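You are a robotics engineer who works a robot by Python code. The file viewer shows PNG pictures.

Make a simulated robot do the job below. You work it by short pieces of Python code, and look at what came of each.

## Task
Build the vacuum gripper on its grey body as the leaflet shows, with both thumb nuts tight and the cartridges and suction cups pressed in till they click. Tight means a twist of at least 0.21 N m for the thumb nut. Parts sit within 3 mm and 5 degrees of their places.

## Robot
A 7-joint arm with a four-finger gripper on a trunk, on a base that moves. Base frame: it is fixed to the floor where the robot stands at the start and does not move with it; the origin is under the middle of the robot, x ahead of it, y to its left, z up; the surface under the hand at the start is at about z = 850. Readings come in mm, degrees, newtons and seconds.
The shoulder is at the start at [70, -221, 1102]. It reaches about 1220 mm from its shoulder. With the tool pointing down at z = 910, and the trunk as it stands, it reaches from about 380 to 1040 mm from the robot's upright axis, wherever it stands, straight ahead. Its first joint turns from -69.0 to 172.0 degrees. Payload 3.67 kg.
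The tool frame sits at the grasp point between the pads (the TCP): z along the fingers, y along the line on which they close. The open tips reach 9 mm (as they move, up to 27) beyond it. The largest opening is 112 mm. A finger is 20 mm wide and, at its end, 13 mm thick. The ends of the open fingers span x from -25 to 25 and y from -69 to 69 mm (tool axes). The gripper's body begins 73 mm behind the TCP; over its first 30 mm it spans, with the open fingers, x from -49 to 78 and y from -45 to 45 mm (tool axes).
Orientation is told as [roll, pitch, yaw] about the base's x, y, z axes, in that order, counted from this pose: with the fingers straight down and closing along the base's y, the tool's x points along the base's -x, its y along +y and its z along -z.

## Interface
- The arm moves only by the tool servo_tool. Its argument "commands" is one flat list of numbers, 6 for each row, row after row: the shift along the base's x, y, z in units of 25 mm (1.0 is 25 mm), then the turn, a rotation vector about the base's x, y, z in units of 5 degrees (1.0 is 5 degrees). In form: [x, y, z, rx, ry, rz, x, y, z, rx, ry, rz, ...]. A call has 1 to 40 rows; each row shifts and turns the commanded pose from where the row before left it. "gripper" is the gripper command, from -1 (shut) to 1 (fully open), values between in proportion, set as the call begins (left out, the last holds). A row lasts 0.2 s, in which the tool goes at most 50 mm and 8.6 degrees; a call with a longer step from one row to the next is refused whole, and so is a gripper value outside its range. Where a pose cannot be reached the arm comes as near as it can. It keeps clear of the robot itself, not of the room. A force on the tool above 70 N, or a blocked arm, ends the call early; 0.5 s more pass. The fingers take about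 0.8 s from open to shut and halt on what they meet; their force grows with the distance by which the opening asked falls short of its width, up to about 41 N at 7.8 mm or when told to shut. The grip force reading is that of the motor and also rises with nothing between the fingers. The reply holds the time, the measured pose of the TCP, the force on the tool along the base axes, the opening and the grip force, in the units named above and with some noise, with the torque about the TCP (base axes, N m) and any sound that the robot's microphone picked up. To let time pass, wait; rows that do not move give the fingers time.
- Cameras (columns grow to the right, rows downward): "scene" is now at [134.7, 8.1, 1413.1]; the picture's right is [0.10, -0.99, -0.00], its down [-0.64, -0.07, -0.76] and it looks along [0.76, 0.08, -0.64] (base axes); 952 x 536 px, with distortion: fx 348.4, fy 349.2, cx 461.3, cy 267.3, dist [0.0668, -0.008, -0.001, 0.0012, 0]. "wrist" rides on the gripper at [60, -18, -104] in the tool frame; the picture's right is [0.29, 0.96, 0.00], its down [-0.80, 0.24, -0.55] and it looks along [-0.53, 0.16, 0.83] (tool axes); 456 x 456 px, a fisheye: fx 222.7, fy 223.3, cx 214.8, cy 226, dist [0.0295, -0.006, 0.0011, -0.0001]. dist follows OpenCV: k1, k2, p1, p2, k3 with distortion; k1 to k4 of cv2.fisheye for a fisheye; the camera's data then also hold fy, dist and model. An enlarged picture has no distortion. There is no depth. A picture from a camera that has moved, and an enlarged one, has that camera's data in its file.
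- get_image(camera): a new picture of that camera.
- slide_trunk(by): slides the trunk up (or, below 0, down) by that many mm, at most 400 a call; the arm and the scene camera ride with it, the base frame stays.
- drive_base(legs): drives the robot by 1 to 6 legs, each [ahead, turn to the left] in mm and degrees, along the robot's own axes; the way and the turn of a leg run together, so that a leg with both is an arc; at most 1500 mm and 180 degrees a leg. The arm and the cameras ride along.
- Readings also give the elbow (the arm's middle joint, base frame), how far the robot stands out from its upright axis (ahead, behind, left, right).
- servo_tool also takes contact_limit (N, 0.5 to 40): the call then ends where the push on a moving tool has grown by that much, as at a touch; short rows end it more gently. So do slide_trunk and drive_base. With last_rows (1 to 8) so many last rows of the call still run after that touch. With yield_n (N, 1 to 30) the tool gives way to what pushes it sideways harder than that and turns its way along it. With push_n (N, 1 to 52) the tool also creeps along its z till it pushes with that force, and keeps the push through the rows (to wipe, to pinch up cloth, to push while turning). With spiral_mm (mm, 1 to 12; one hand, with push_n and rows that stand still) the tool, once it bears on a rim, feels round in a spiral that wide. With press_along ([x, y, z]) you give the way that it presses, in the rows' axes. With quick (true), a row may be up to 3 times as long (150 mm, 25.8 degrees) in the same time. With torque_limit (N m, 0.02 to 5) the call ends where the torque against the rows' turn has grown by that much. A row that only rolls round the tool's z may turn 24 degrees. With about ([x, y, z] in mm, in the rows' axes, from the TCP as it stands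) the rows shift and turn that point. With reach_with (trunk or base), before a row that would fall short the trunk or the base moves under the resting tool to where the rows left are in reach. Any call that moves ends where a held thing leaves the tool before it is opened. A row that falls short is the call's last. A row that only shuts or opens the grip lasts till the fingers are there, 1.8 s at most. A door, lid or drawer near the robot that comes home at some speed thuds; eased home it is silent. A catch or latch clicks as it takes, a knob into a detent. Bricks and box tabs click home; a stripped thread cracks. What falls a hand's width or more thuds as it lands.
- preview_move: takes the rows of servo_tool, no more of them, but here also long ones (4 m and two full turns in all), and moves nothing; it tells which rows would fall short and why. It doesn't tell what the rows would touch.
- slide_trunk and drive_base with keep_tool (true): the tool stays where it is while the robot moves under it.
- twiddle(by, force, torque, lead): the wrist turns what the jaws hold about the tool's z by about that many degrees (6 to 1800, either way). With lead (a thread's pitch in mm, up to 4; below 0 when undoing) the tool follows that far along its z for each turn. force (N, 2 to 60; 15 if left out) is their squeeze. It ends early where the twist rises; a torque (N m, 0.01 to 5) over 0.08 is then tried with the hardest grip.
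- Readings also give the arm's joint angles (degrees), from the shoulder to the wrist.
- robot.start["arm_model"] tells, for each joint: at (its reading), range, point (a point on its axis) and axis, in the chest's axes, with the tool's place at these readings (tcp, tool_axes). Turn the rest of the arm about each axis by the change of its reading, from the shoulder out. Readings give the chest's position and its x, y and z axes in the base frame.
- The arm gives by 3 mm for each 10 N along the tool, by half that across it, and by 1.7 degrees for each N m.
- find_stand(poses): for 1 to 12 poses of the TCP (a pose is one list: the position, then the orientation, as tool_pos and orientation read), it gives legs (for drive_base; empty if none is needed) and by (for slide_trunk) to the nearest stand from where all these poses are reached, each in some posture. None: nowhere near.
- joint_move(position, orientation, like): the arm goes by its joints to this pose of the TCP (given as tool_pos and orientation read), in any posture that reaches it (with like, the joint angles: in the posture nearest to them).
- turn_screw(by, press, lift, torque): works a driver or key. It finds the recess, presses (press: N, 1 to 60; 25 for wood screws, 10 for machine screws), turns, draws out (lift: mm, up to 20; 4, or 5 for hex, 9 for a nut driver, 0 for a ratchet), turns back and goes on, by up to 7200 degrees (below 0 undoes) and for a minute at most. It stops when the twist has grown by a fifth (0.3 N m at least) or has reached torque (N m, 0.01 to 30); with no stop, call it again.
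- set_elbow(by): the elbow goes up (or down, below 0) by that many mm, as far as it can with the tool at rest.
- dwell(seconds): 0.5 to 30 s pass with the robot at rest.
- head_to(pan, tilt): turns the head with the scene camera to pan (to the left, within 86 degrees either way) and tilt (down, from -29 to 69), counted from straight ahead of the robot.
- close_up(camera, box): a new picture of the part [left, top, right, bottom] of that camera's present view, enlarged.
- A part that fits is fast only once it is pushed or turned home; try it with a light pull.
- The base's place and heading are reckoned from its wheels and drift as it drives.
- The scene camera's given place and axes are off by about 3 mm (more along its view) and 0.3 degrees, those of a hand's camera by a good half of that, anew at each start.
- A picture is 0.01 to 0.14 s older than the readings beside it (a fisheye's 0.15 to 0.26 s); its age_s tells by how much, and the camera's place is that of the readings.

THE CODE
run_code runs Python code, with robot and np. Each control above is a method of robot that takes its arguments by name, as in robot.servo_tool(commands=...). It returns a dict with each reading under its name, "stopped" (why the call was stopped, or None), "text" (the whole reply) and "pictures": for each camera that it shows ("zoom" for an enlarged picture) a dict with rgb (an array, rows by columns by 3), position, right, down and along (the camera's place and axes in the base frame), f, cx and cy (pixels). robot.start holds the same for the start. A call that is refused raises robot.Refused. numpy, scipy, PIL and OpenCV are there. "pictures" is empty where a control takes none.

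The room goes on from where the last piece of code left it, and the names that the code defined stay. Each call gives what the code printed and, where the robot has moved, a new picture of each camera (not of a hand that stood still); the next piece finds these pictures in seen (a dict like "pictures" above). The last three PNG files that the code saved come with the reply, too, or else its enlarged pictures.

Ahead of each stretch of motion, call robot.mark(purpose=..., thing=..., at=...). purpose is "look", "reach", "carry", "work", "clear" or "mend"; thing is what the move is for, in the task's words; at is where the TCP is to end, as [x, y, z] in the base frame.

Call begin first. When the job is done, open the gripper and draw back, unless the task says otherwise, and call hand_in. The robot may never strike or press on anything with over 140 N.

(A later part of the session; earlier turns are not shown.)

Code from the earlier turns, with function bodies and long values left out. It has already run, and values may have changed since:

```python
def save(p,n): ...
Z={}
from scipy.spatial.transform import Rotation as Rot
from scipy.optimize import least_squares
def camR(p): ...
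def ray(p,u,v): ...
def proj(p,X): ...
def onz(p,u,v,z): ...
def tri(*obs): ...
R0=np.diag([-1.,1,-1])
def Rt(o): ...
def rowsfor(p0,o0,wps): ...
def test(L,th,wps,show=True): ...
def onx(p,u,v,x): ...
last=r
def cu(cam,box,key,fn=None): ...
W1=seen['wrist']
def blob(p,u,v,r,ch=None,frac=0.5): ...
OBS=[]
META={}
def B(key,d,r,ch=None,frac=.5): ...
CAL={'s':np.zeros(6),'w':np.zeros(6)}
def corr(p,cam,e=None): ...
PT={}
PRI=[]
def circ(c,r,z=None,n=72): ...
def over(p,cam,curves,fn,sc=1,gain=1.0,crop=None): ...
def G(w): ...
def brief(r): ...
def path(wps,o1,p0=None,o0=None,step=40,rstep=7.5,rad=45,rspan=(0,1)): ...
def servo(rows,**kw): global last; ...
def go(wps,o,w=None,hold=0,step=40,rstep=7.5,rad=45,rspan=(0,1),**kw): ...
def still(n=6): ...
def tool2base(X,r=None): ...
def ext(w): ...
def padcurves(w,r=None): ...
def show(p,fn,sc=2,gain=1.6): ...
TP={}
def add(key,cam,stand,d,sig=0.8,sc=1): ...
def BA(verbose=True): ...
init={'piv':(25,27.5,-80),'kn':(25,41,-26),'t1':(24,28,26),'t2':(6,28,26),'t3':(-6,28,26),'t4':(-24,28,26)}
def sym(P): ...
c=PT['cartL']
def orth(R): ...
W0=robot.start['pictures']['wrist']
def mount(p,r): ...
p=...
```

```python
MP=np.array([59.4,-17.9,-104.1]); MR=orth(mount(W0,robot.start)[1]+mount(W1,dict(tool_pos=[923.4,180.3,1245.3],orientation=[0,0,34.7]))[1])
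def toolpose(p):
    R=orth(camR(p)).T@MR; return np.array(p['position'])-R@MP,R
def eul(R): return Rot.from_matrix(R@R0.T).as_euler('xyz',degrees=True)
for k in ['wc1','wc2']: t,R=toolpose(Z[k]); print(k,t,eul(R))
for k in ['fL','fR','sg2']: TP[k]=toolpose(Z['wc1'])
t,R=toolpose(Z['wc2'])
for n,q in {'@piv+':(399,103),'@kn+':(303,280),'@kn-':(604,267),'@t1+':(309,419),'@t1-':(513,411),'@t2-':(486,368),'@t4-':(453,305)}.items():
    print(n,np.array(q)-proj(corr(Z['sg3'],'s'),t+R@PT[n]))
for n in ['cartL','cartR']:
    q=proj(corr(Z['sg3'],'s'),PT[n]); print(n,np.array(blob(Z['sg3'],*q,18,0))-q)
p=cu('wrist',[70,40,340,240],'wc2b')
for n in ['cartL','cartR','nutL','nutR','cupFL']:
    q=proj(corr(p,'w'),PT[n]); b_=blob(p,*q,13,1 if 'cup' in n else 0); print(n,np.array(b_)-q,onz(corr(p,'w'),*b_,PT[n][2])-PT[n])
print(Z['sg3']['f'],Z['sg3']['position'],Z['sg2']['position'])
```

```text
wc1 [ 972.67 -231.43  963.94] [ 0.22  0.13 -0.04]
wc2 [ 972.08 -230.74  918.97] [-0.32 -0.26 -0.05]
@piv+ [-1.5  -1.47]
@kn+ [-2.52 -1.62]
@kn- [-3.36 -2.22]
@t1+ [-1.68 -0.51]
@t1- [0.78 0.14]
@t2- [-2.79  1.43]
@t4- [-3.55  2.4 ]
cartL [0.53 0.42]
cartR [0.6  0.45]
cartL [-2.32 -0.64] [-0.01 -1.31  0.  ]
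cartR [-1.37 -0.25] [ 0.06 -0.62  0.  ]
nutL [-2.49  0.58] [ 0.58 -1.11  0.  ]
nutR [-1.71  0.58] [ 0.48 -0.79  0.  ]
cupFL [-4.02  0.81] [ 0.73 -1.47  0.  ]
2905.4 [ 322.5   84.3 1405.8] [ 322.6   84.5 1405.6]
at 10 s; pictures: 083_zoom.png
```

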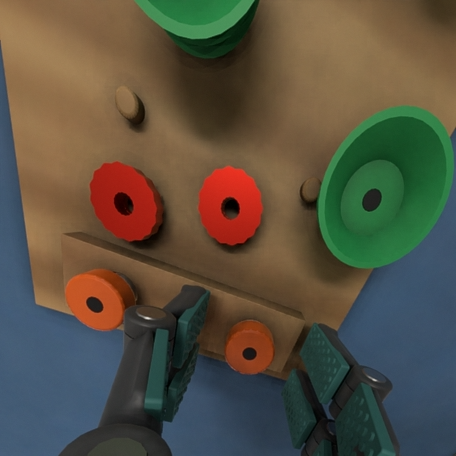

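```python
def now():
    p=robot.get_image(camera='wrist')['pictures']['wrist']; t,R=toolpose(p); return t,R
def add(key,cam,stand,d,sig=0.8,sc=1):
    META[key]=(cam,stand)
    if key not in TP: TP[key]=toolpose(Z[key]) if cam=='w' else now()
    for n,q in d.items():
        OBS[:]=[o for o in OBS if not(o[0]==key and o[1]==n)]
        OBS.append((key,n,(q[0]+.5)/sc-.5,(q[1]+.5)/sc-.5,sig))
def auto(key,cam,names,r=13,sig=0.7):
    p=Z[key]; d={}
    for n in names:
        q=proj(corr(p,cam),PT[n]); d[n]=blob(p,*q,r,1 if 'cup' in n else (0 if n[:3] in('car','nut') else None),.75 if n[0]=='h' else .5); print(key,n,np.array(d[n])-q)
    add(key,cam,1,d,sig)
add('sg3','s',1,{'@piv+':(399,103),'@kn+':(303,280),'@kn-':(604,267),'@t1+':(309,419),'@t1-':(513,411),'@t2-':(486,368),'@t4-':(453,305)},1.2)
auto('sg3','s',['cartL','cartR'],18); auto('wc2b','w',['cartL','cartR','nutL','nutR','cupFL'])
BA()
```

```text
sg3 cartL [0.53 0.42]
sg3 cartR [0.6  0.45]
wc2b cartL [-2.32 -0.64]
wc2b cartR [-1.37 -0.25]
wc2b nutL [-2.49  0.58]
wc2b nutR [-1.71  0.58]
wc2b cupFL [-4.02  0.81]
  res wbody1 studL [2.29 1.65]
cal {'s': array([ 0.59, -0.23,  1.65,  0.13, -0.1 , -0.1 ]), 'w': array([ 0.53, -0.18, -0.51, -0.03, -0.1 ,  0.07])} sd [1.29 1.4  1.45 0.09 0.09 0.08 0.28 0.78 1.15 0.08 0.08 0.1 ] drift [-2.05 -0.41  0.21] rms 0.476532457279308
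@kn+ [ 26.7   40.91 -27.23] [0.37 0.18 1.38]
@kn- [ 26.67 -40.82 -27.23] [0.37 0.18 1.38]
@piv+ [ 26.19  27.8  -81.04] [0.39 0.18 1.35]
@piv- [ 26.22 -27.86 -81.04] [0.42 0.18 1.35]
@t1+ [25.12 28.58 21.84] [0.29 0.17 1.4 ]
@t1- [ 25.13 -28.69  21.81] [0.3 0.2 1.4]
@t2+ [ 5.11 28.43 21.91] [0.31 0.23 1.41]
@t2- [  5.09 -28.38  21.93] [0.32 0.24 1.41]
@t3+ [-5.16 28.46 21.93] [0.32 0.27 1.43]
@t3- [ -5.14 -28.48  21.94] [0.33 0.27 1.43]
@t4+ [-25.06  28.47  21.93] [0.35 0.29 1.43]
@t4- [-25.06 -28.43  21.94] [0.37 0.29 1.44]
bFL [1008.26 -171.99  860.47] [0.76 0.43 1.49]
bFR [ 999.35 -370.77  860.43] [0.78 0.62 1.49]
bNL [ 720.31 -158.35  860.42] [0.7  0.61 1.48]
bNR [ 711.01 -356.9   860.46] [0.81 0.76 1.49]
cFL [899.54 236.48 937.66] [0.98 0.79 1.67]
cFR [886.3  -42.08 937.67] [0.98 0.59 1.65]
cNL [770.99 242.14 937.56] [0.79 0.75 1.66]
cNR [757.81 -36.   937.63] [0.9  0.68 1.67]
cartL [ 971.23 -230.26  904.98] [0.41 0.21 1.42]
cartR [ 967.45 -309.84  904.98] [0.44 0.29 1.42]
cupFL [ 891.19 -200.16  894.72] [0.42 0.3  1.4 ]
cupM [ 849.69 -283.03  894.66] [0.7  0.44 1.48]
cupNL [ 789.66 -201.2   894.8 ] [0.64 0.45 1.46]
cupNR [ 766.75 -306.48  894.52] [0.66 0.53 1.46]
hL [831.59 157.95 937.63] [0.81 0.62 1.64]
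hR [826.05  42.44 937.63] [0.82 0.56 1.65]
nutL [ 911.14 -258.33  876.76] [0.44 0.33 1.49]
nutR [ 924.56 -308.59  876.88] [0.48 0.41 1.51]
studL [834.81 223.33 974.39] [0.98 0.75 1.59]
studR [822.94 -23.46 974.44] [0.8  0.56 1.56]
at 10 s; pictures: none, as the robot has not moved
```

```python
CMD={'p':np.array([972.0,-230.8,919.5]),'o':np.array([-0.4,-0.2,0.0])}
def sync():
    t,R=now(); CMD['p'],CMD['o']=t,eul(R); print('sync',t,CMD['o'])
def go(wps,o=None,w=None,hold=2,step=40,rstep=7.5,rad=45,rspan=(0,1),pre=0,**kw):
    o=CMD['o'] if o is None else np.array(o,float)
    rows=np.r_[np.zeros((pre,6)),path(wps,o,CMD['p'],CMD['o'],step=step,rstep=rstep,rad=rad,rspan=rspan),np.zeros((hold,6))]
    pv=robot.preview_move(commands=[float(x) for x in rows.ravel()])['text']
    if 'every row is in reach' not in pv: raise RuntimeError(pv)
    if w is not None: kw['gripper']=G(w)
    r=servo(rows,**kw); CMD['p'],CMD['o']=np.array(wps[-1],float),o
    if r['stopped']: print('STOPPED',r['stopped']); sync()
    return r
robot.mark(purpose='reach',thing='cartridge',at=[971.2,-230.3,919])
go([[971.2,-230.4,919.3]],[0,0,0],w=0,hold=3)
p=cu('wrist',[150,140,290,280],'wc3'); show(p,'a.png')
show(cu('scene',[555,175,625,240],'sg4'),'b.png',1,1.8)
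```

```text
clock: 10.4 | tool_pos: [970.8, -230.3, 919.9] | orientation: [-0.3, -0.1, -0.1] | force: [0.5, -0.8, -0.4] | mean force: [-0.26, -0.34, 0.27] | wrist_torque: [0.03, 0.0, 0.0] | grip_width: 26.3 | gripper_force: 40.8 | joint angles: [152.0, 18.9, -47.1, 114.1, 15.0, -34.2, -27.1] | elbow: [697.7, -98.9, 1517.3] | joints allow a turn about the tool's z of: [240.0, -180.0]
at 10 s; pictures: scene, wrist, a.png, b.png
```

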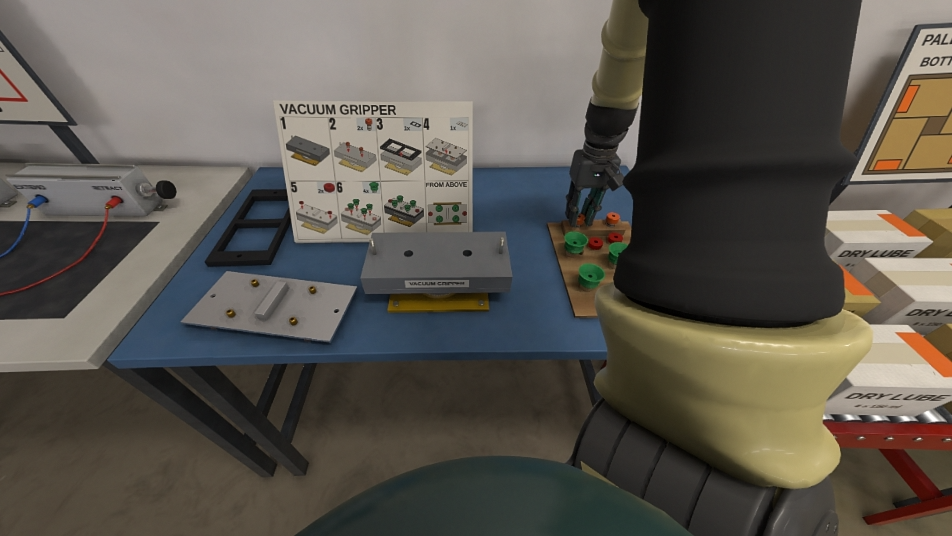

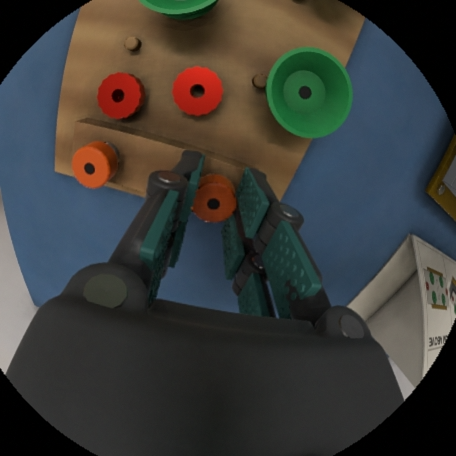

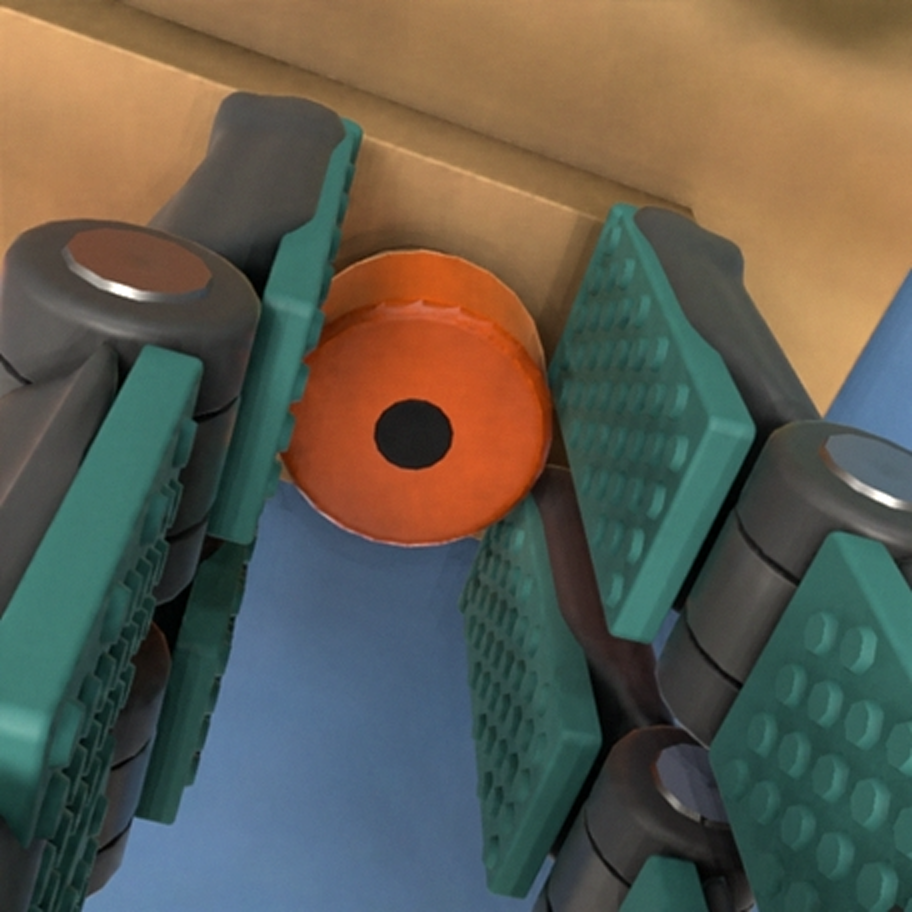

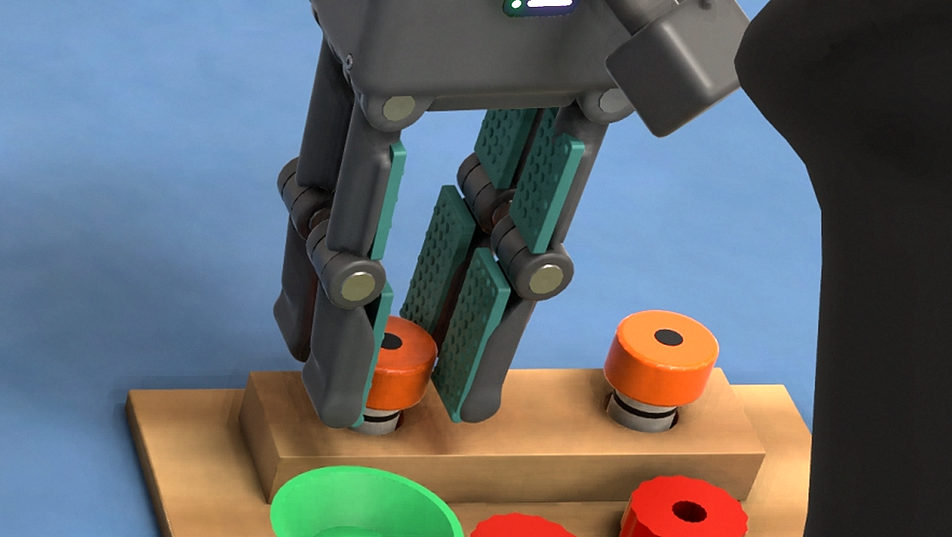

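```python
h=PT['hL']
robot.mark(purpose='carry',thing='cartridge',at=[h[0],h[1],966])
go([[971.2,-230.4,1030],[h[0],h[1],1040],[h[0],h[1],1006]],[0,0,0],rad=70,hold=3)
p=cu('wrist',[130,110,300,280],'wh1'); show(p,'a.png')
show(cu('scene',[365,195,475,265],'sh1'),'b.png',1,1.6)
p=cu('wrist',[20,30,400,260],'wh1b'); show(p,'c.png',2,1.2)
```

```text
clock: 14.3 | tool_pos: [832.5, 159.2, 1005.8] | orientation: [-0.2, 0.1, -0.1] | force: [-0.3, 0.1, -1.0] | mean force: [0.06, 0.22, -0.64] | wrist_torque: [-0.05, 0.0, -0.03] | grip_width: 26.3 | gripper_force: 41.2 | joint angles: [159.9, -13.1, -15.7, 125.5, 26.8, -41.2, 3.0] | elbow: [493.3, 128.2, 1565.5] | joints allow a turn about the tool's z of: [0.0, -260.0]
at 14 s; pictures: scene, wrist, a.png, b.png, c.png
```

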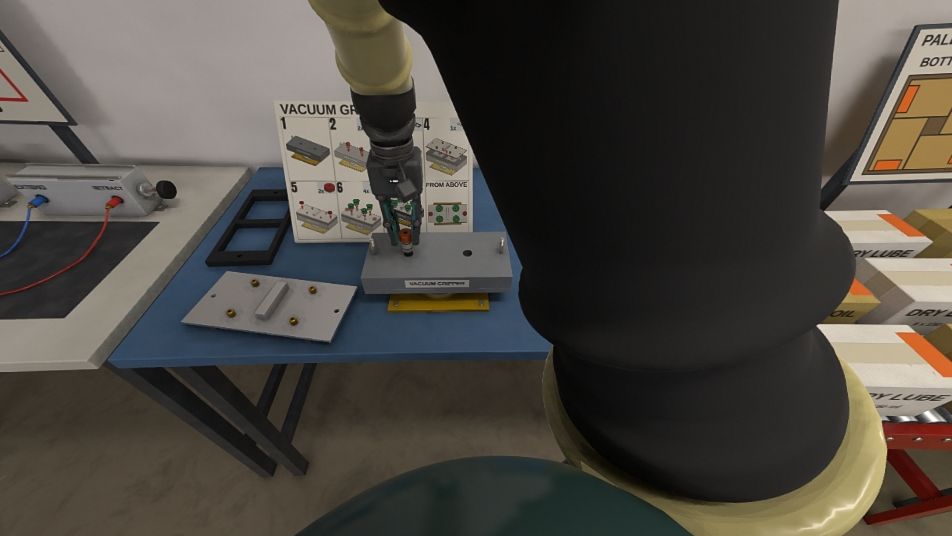

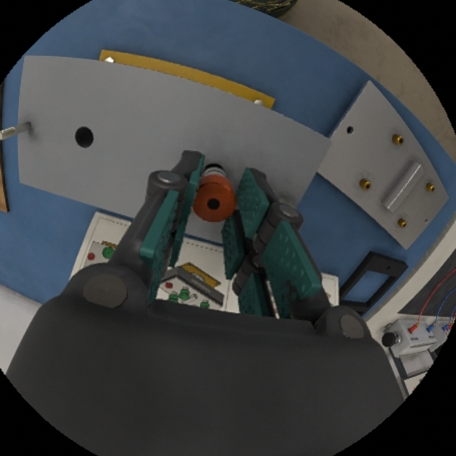

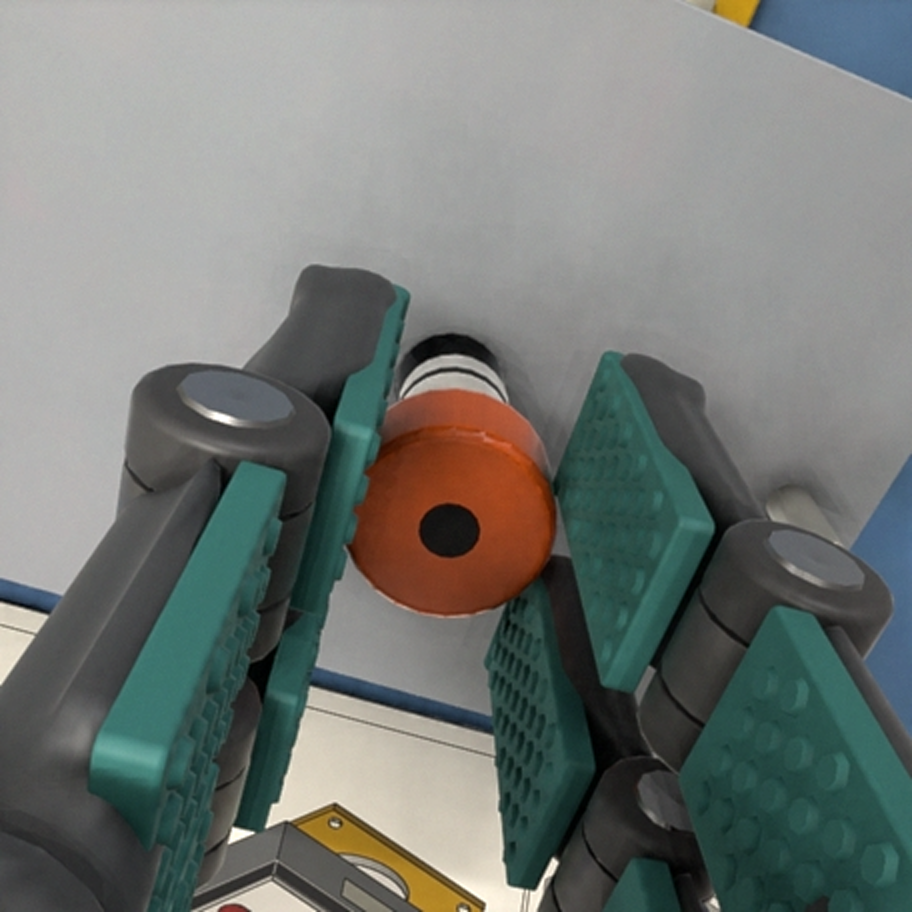

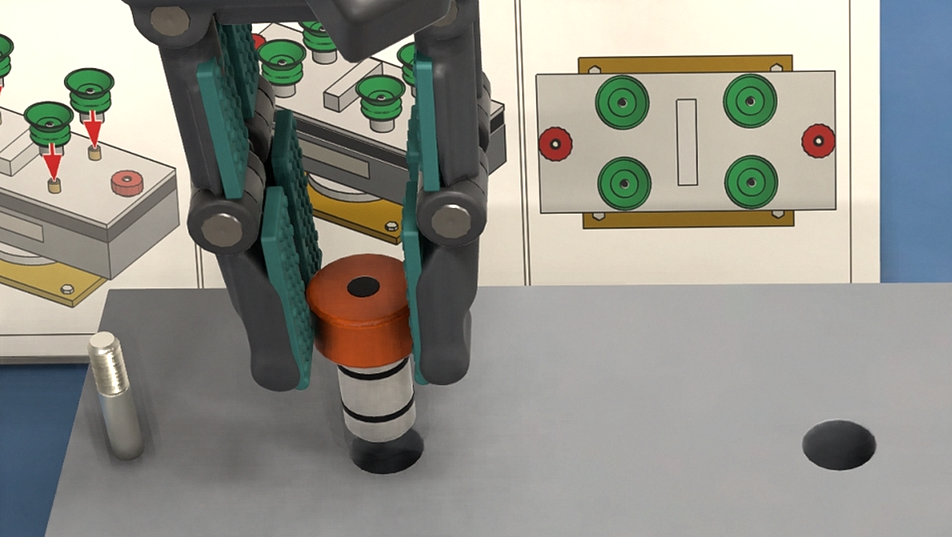

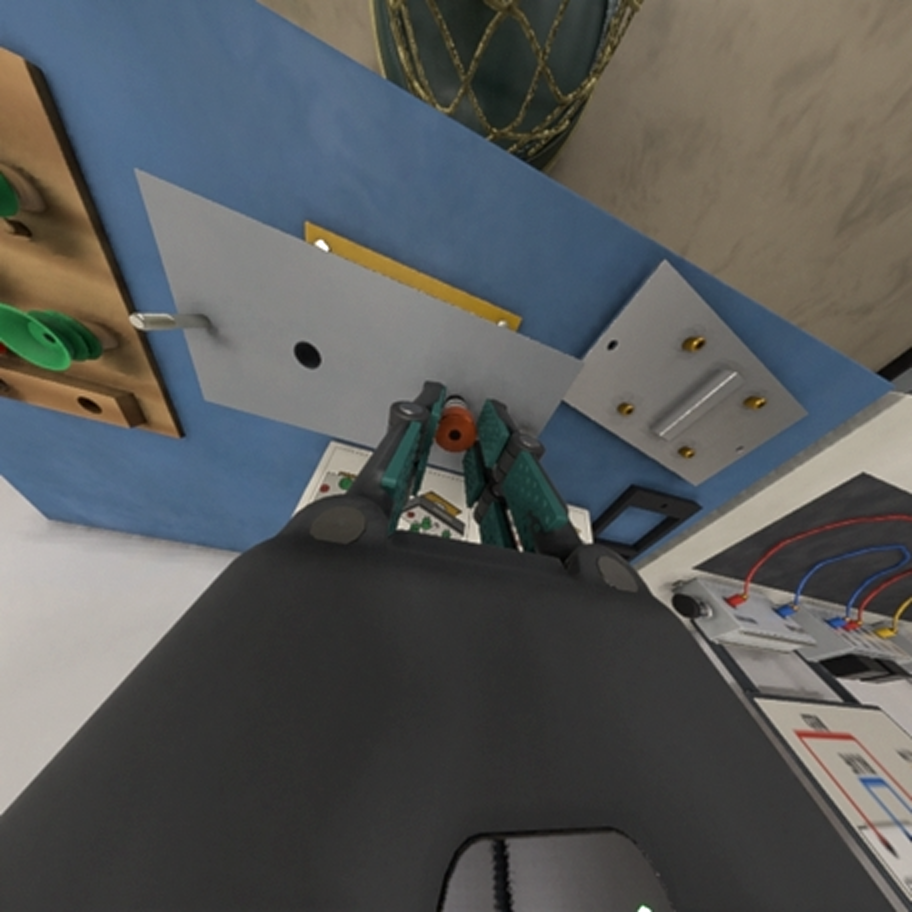

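```python
p=cu('wrist',[0,45,125,195],'wh1c'); show(p,'c.png',2,1.2)
auto('wh1c','w',['hR'],30,0.8); auto('sh1','s',['hR'],44,0.8)
add('sh1','s',1,dict(studL=(104,340),cFL=(107,289)),1.2)
add('wh1b','w',1,dict(cNR=(135,169),cFR=(205,400),cNL=(584,360),bFL=(181,437)),0.7,2)
PT['@c1']=np.array([0,0,14.])
add('sh1','s',1,B('sh1',{'@c1':(363,286)},22,0),0.8); add('wh1','w',1,B('wh1',{'@c1':(224,265)},22,0),0.6)
add('wc3','w',1,B('wc3',{'@c1':(206,217)},28,0),0.8)
BA(['hL','hR','studL','studR','@c1','@t1+','@piv+','cartR','cNL','cNR','cFL','cFR'])
t,R=now(); print(t,eul(R)); c1=PT['@c1']
def tcirc(c,r,t,R): return t+circ(c,r)@R.T
cv=[circ(PT['hL'],9.5),tcirc(c1+[0,0,44],9,t,R),tcirc(c1+[0,0,14],14,t,R),tcirc(c1,14,t,R)]
over(Z['sh1'],'s',cv,'a.png',3,1.5,crop=(270,230,500,500)); over(Z['wh1'],'w',cv,'b.png',4,1.5,crop=(150,140,300,320))
print('tip',t+R@(c1+[0,0,44]))
```

```text
wh1c hR [0.23 0.69]
sh1 hR [ 0.54 -0.05]
  res sg3 @t1- [-2.98 -0.45]
  res wbody1 studL [2.36 1.61]
cal {'s': array([ 0.15, -0.1 ,  1.29,  0.14, -0.12, -0.07]), 'w': array([ 0.47, -0.28, -0.52, -0.  , -0.09,  0.06])} sd [1.16 1.32 1.32 0.09 0.09 0.07 0.27 0.77 1.14 0.07 0.07 0.08] drift [-1.86 -0.45  0.21] rms 0.4651782779953003
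@c1 [-1.25  0.18 15.77] [0.86 0.35 1.74]
@piv+ [ 26.18  27.86 -80.98] [0.38 0.17 1.34]
@t1+ [25.13 28.6  21.94] [0.29 0.17 1.39]
cFL [900.   237.08 937.16] [0.75 0.51 1.48]
cFR [886.77 -42.   937.18] [0.74 0.46 1.46]
cNL [771.07 242.5  937.06] [0.64 0.49 1.47]
cNR [758.38 -35.94 936.99] [0.59 0.54 1.44]
cartR [ 967.49 -309.93  904.87] [0.42 0.27 1.41]
hL [831.88 158.29 937.11] [0.63 0.42 1.45]
hR [826.32  42.66 937.14] [0.58 0.36 1.46]
studL [834.99 223.66 974.  ] [0.85 0.46 1.46]
studR [823.21 -23.32 974.07] [0.65 0.43 1.44]
[ 831.06  158.28 1005.83] [-0.16  0.02 -0.02]
tip [832.29 158.29 946.05]
at 14 s; pictures: c.png, a.png, b.png
```

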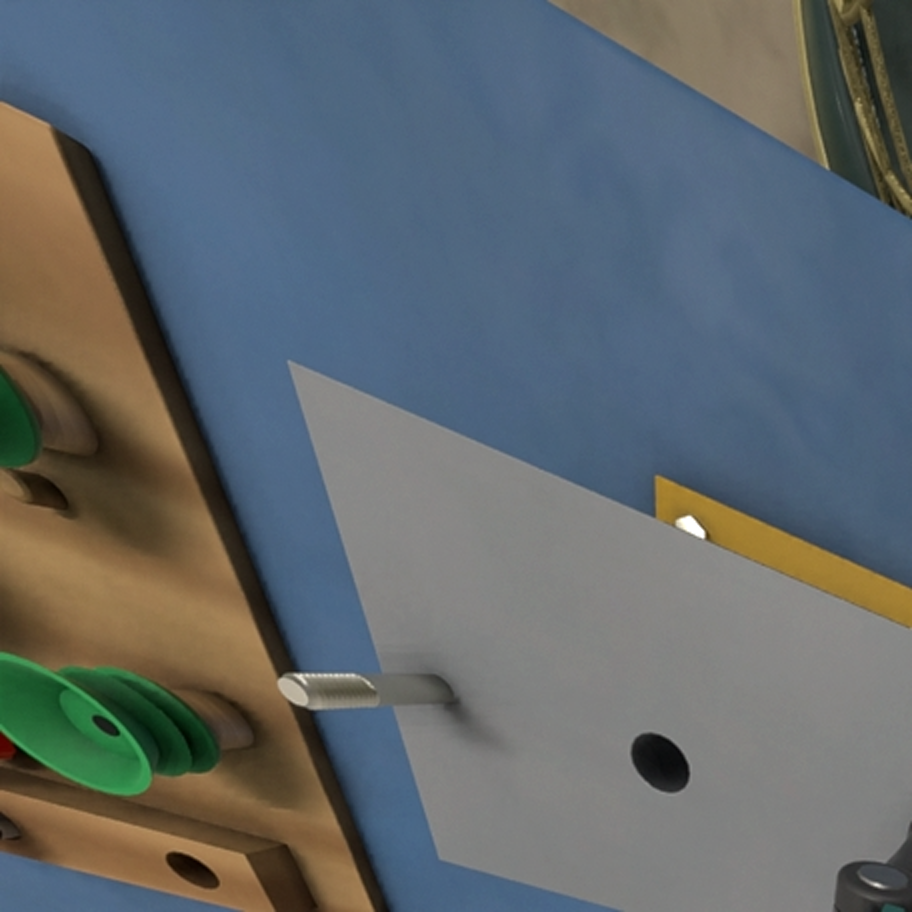

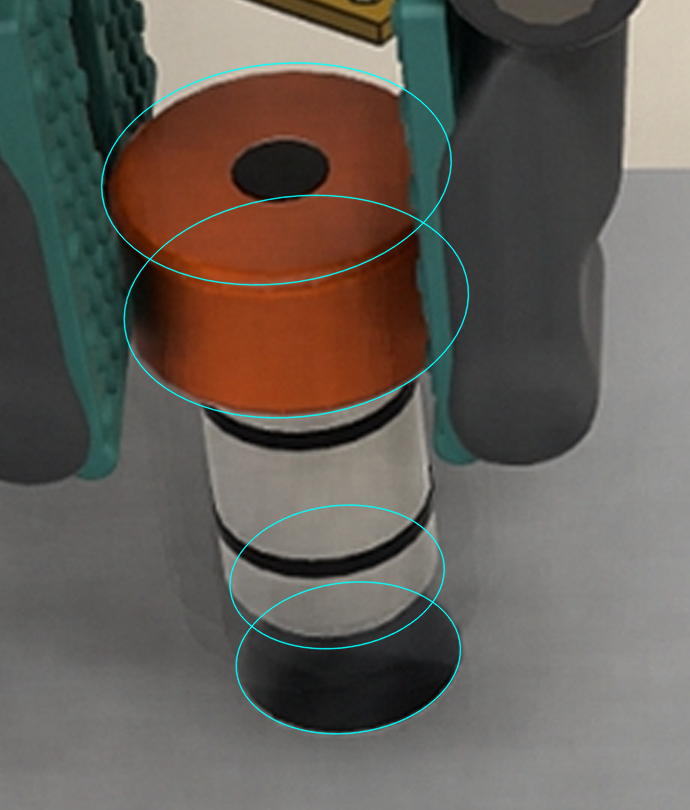

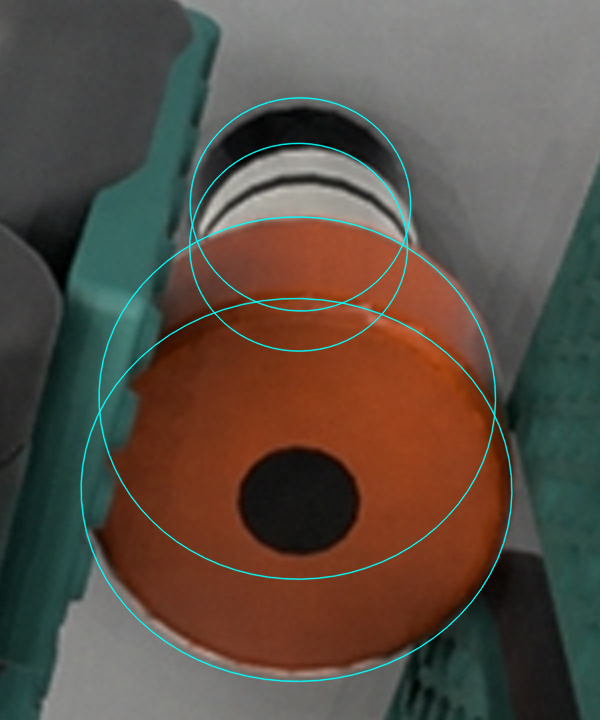

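```python
robot.mark(purpose='work',thing='cartridge',at=[831.8,158.2,965])
go([[831.8,158.2,964]],[0,0,0],step=5,hold=0,contact_limit=8)
show(cu('scene',[375,215,445,265],'sh2'),'b.png',1,1.6)
```

```text
clock: 16.7 | tool_pos: [831.6, 158.7, 975.6] | orientation: [-0.2, -0.1, -0.1] | force: [2.1, -0.5, -2.6] | wrist_torque: [-0.11, -0.16, -0.02] | grip_width: 26.3 | gripper_force: 40.9 | joint angles: [157.4, -12.0, -14.8, 126.4, 27.6, -37.2, 2.6] | elbow: [514.2, 131.5, 1558.2] | joints allow a turn about the tool's z of: [10.0, -260.0] | stopped in row 9: the force on the tool changed by as much as was asked; the commanded pose now lies on the row's line, as far along as the tool got
STOPPED stopped in row 9: the force on the tool changed by as much as was asked; the commanded pose now lies on the row's line, as far along as the tool got
sync [831.96 157.52 975.16] [-0.32 -0.25 -0.01]
at 17 s; pictures: scene, wrist, b.png
```

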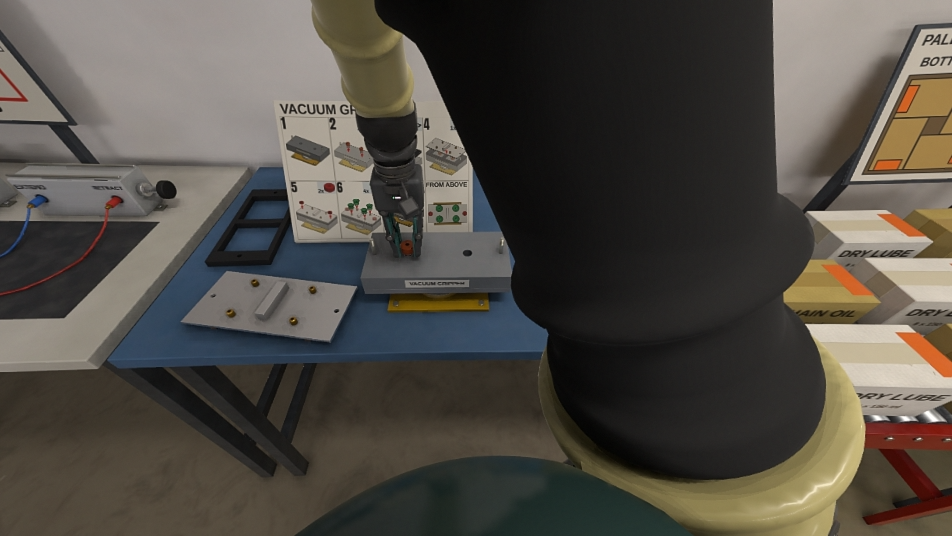

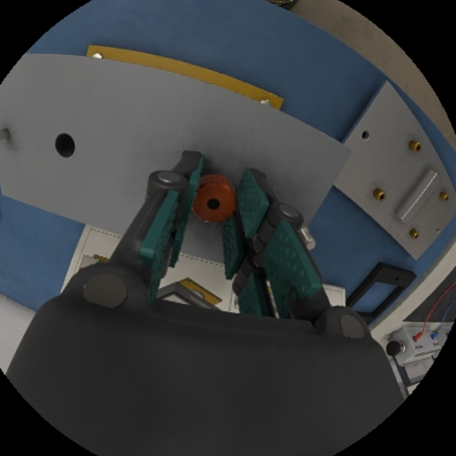

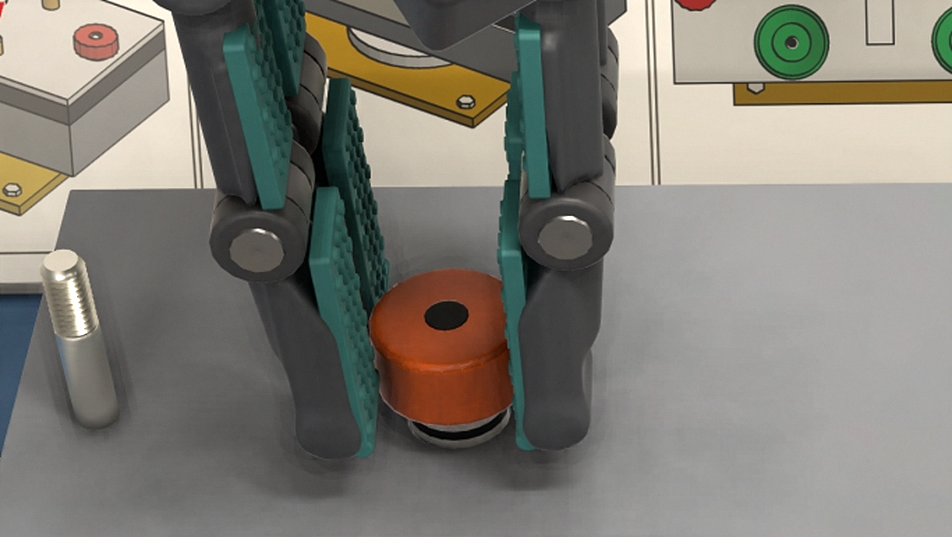

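```python
servo(np.zeros((8,6)),push_n=30)
sync()
show(cu('scene',[375,215,445,265],'sh2'),'b.png',1,1.6)
```

```text
clock: 18.5 | tool_pos: [831.8, 158.5, 966.3] | orientation: [-0.3, -0.3, -0.1] | force: [1.4, -4.2, 29.4] | mean force: [2.2, -2.79, 16.92] | wrist_torque: [-0.18, -0.06, 0.0] | grip_width: 26.3 | gripper_force: 41.0 | joint angles: [156.3, -11.7, -14.5, 126.5, 27.8, -35.8, 2.6] | elbow: [526.0, 130.1, 1556.5] | joints allow a turn about the tool's z of: [10.0, -260.0] | heard: snap
sync [830.68 158.56 965.71] [-0.36 -0.31 -0.09]
at 19 s; pictures: scene, wrist, b.png
```

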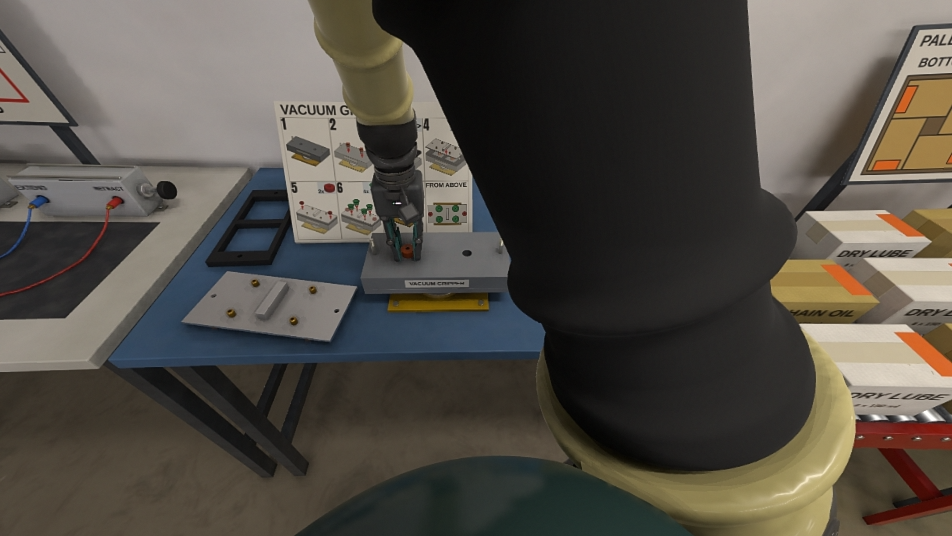

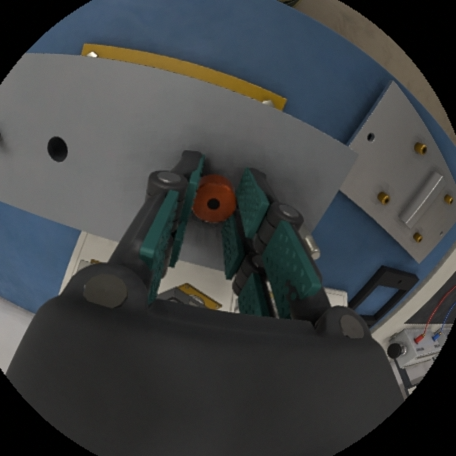

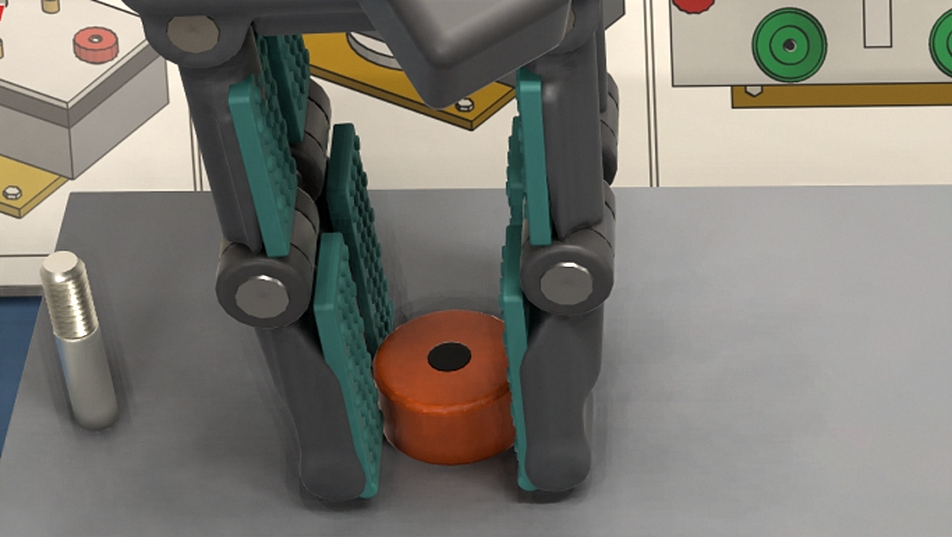

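```python
def up(dz,n=3,hold=3,**kw):
    rows=np.zeros((n+hold,6)); rows[:n,2]=dz/n/25; return servo(rows,**kw)
up(11)
sync()
```

```text
clock: 19.8 | tool_pos: [831.9, 158.4, 966.3] | orientation: [-0.4, -0.2, -0.1] | force: [3.2, 0.0, 2.7] | mean force: [2.77, 0.03, 2.43] | wrist_torque: [-0.14, -0.13, -0.05] | grip_width: 26.3 | gripper_force: 40.6 | joint angles: [156.5, -11.6, -14.5, 126.6, 27.7, -35.8, 2.6] | elbow: [522.2, 131.9, 1554.2] | joints allow a turn about the tool's z of: [10.0, -260.0]
sync [831.77 158.59 966.47] [-0.31 -0.25 -0.05]
at 20 s; pictures: scene, wrist
```

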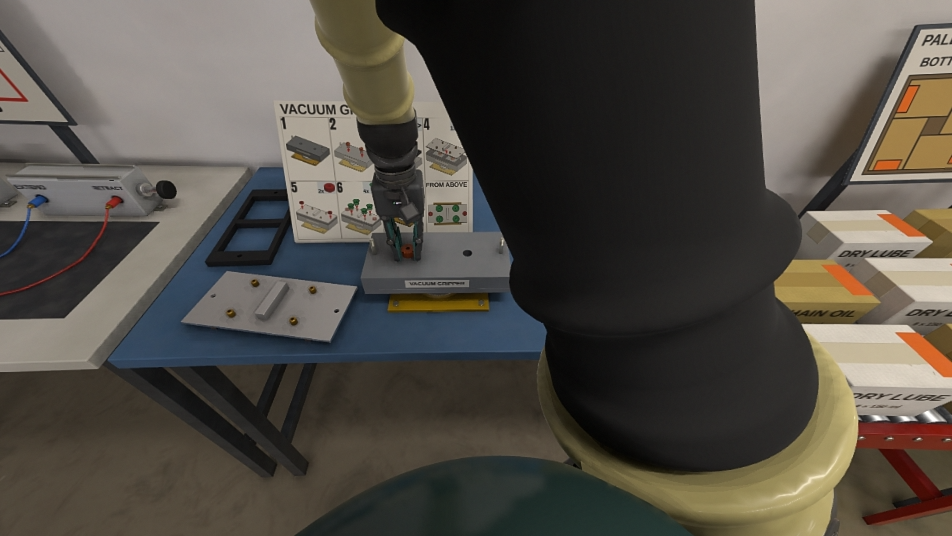

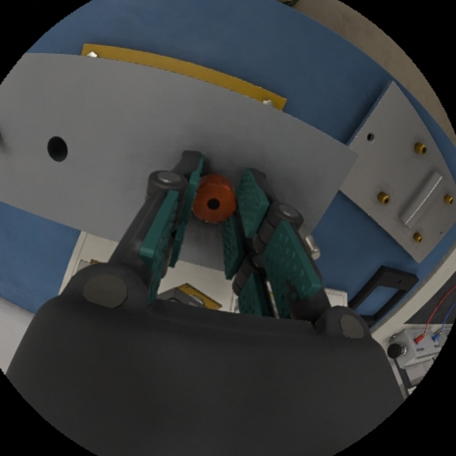

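```python
up(4,n=2)
sync()
```

```text
clock: 20.9 | tool_pos: [832.0, 158.3, 966.5] | orientation: [-0.3, -0.1, -0.1] | force: [3.3, -0.3, -9.8] | mean force: [3.25, -0.09, -9.52] | wrist_torque: [0.0, -0.13, 0.0] | grip_width: 26.3 | gripper_force: 40.8 | joint angles: [156.6, -11.5, -14.5, 126.7, 27.6, -35.9, 2.6] | elbow: [522.1, 129.7, 1558.5] | joints allow a turn about the tool's z of: [10.0, -260.0]
sync [832.52 158.22 965.96] [-0.2  -0.12 -0.01]
at 21 s; pictures: scene, wrist
```

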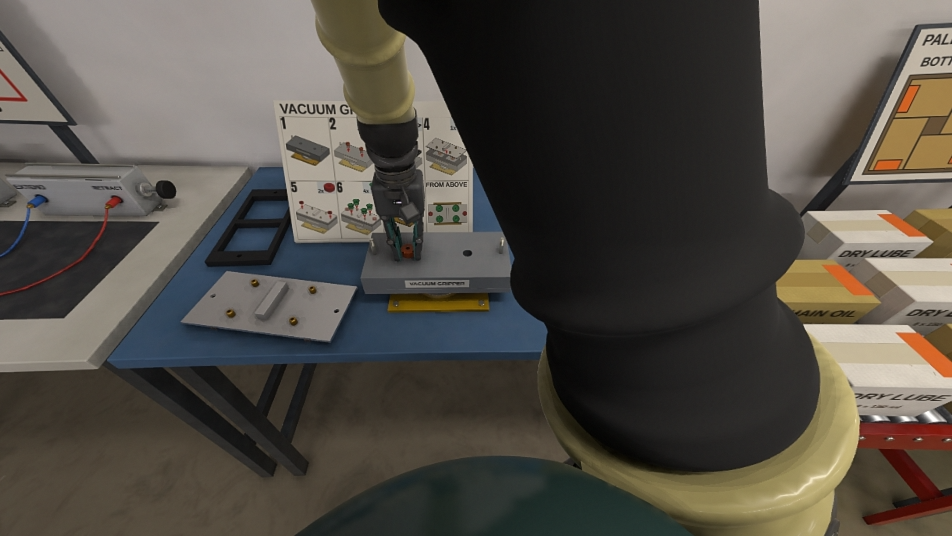

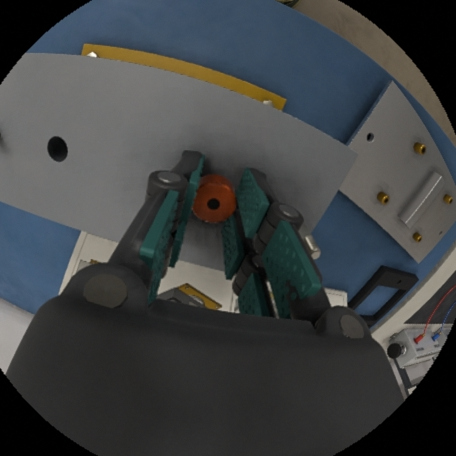

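```python
CMD['p']=np.array([831.8,158.2,969.3]); CMD['o']=np.zeros(3)
c=PT['cartR']
robot.mark(purpose='clear',thing='cartridge',at=[831.8,158.2,1020])
servo(np.zeros((1,6)),gripper=G(52))
robot.mark(purpose='reach',thing='second cartridge',at=[c[0],c[1],919])
go([[831.8,158.2,1035],[c[0],c[1],1010],[c[0],c[1],919]],[0,0,0],rad=55,hold=3)
p=cu('wrist',[130,130,330,330],'wc5'); show(p,'a.png')
t,R=now(); X=onz(corr(p,'w'),*blob(p,*proj(corr(p,'w'),c),25,0),c[2]); print(X,t,R.T@(X-t))
```

```text
clock: 22.4 | tool_pos: [832.1, 158.2, 966.3] | orientation: [-0.3, -0.2, -0.1] | force: [-0.3, 0.4, 0.0] | mean force: [0.17, 0.04, 0.26] | wrist_torque: [0.03, 0.01, -0.01] | grip_width: 51.6 | gripper_force: 0.1 | joint angles: [156.5, -11.4, -14.5, 126.6, 27.6, -35.7, 2.6] | elbow: [525.3, 132.3, 1556.9] | joints allow a turn about the tool's z of: [10.0, -260.0]
clock: 26.6 | tool_pos: [968.1, -309.7, 917.3] | orientation: [0.1, 0.2, -0.2] | force: [0.6, -0.3, -0.7] | mean force: [0.32, 0.03, 0.17] | wrist_torque: [0.01, 0.0, -0.03] | grip_width: 51.6 | gripper_force: 0.0 | joint angles: [156.5, 25.7, -51.9, 110.8, 6.8, -35.5, -27.0] | elbow: [693.7, -175.3, 1512.8] | joints allow a turn about the tool's z of: [250.0, -170.0]
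[ 967.64 -311.49  904.87] [ 968.19 -310.53  917.28] [ 0.53 -0.96 12.41]
at 27 s; pictures: scene, wrist, a.png
```

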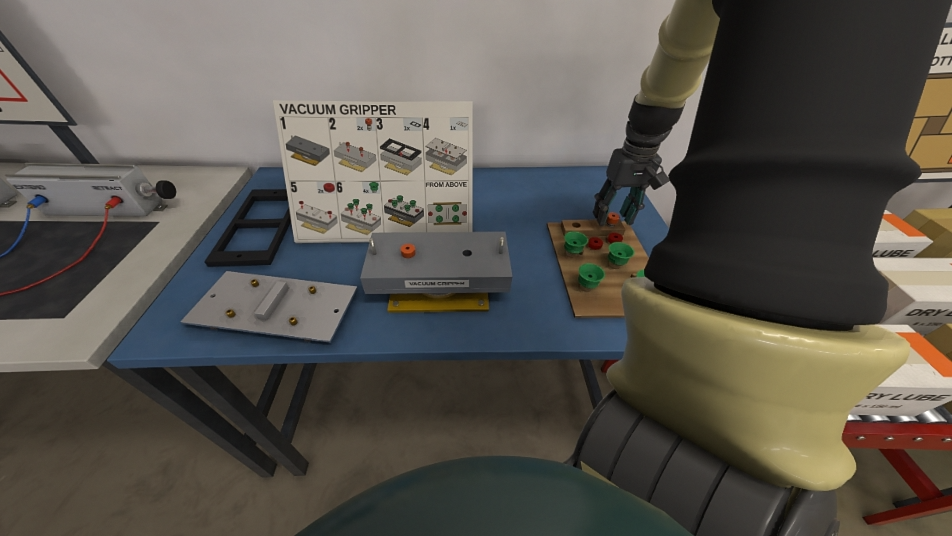

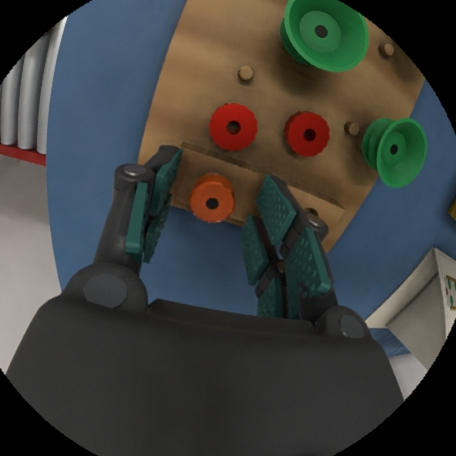

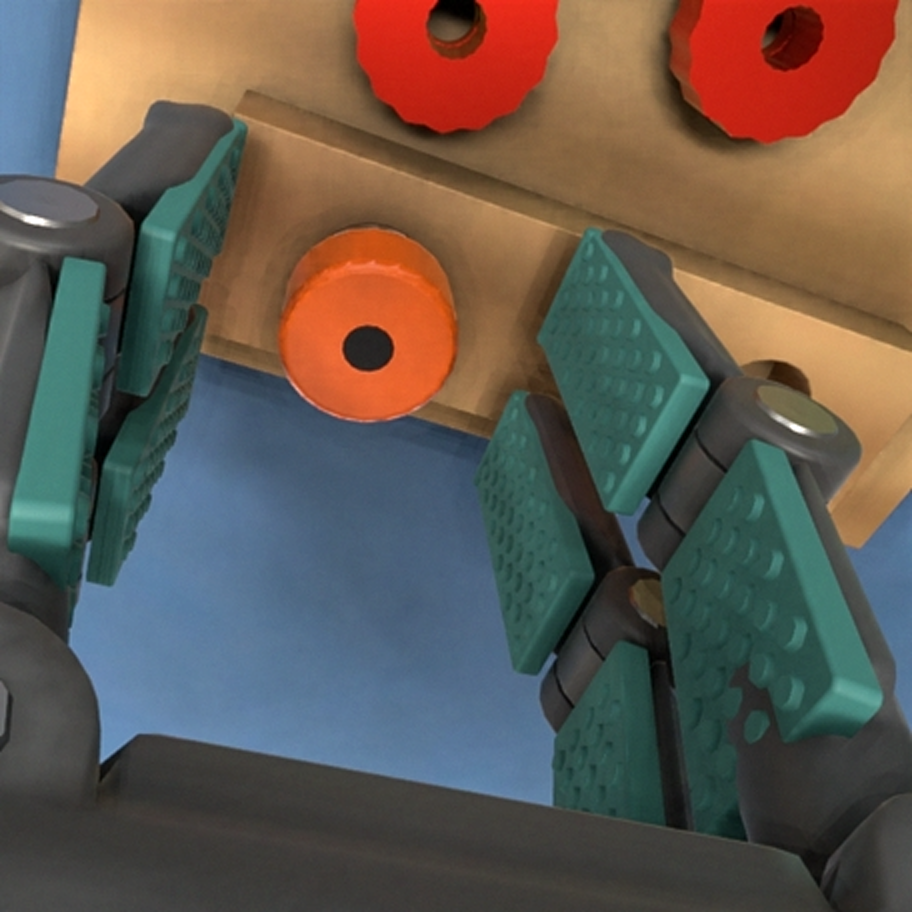

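```python
cu('wrist',[160,0,440,240],'wc5b'); auto('wc5b','w',['nutL','nutR','cupFL','cupM','cartR'],14)
CMD['p']=np.array([967.9,-310.1,917.2])
r=go([[967.6,-311.0,919.2]],[0,0,0],w=0,hold=3)
assert 25<r['grip_width']<28
h=PT['hR']
robot.mark(purpose='carry',thing='second cartridge',at=[h[0],h[1],966])
go([[967.6,-311,1045],[h[0],h[1],1075],[h[0],h[1],1006]],[0,0,0],rad=60,hold=3)
cu('wrist',[130,110,300,280],'wh2'); cu('scene',[430,205,520,268],'sh3')
t,R=now(); print(t,eul(R)); c1=np.array([0,0,14.])
cv=[circ(PT['hR'],9.3),tcirc(c1+[0,0,43.5],8.8,t,R),tcirc(c1+[0,0,14],14,t,R),tcirc(c1,14,t,R)]
over(Z['sh3'],'s',cv,'a.png',2,1.5,crop=(200,130,600,537)); over(Z['wh2'],'w',cv,'b.png',4,1.5,crop=(150,140,300,320))
```

```text
wc5b nutL [-2.43 -0.15]
wc5b nutR [-2.27 -0.27]
wc5b cupFL [-3.08 -0.48]
wc5b cupM [-3.98  0.67]
wc5b cartR [-2.24 -0.54]
clock: 27.5 | tool_pos: [966.5, -310.9, 920.7] | orientation: [0.1, 0.2, -0.2] | force: [-0.4, 0.6, 0.0] | mean force: [-0.41, -0.03, 0.52] | wrist_torque: [0.03, 0.03, 0.03] | grip_width: 26.4 | gripper_force: 40.5 | joint angles: [156.8, 25.6, -52.2, 110.8, 6.7, -35.7, -27.1] | elbow: [690.9, -175.4, 1515.5] | joints allow a turn about the tool's z of: [250.0, -170.0]
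clock: 31.4 | tool_pos: [827.0, 44.5, 1006.1] | orientation: [0.0, 0.0, 0.0] | force: [0.4, -0.1, -0.4] | mean force: [0.2, -0.15, -0.35] | wrist_torque: [0.01, -0.01, 0.03] | grip_width: 26.4 | gripper_force: 41.2 | joint angles: [160.2, -12.4, -28.9, 131.7, 31.6, -40.5, -14.9] | elbow: [498.4, 112.6, 1574.4] | joints allow a turn about the tool's z of: [10.0, -200.0]
[ 826.48   43.8  1005.91] [-0.02 -0.01  0.13]
at 31 s; pictures: scene, wrist, a.png, b.png
```

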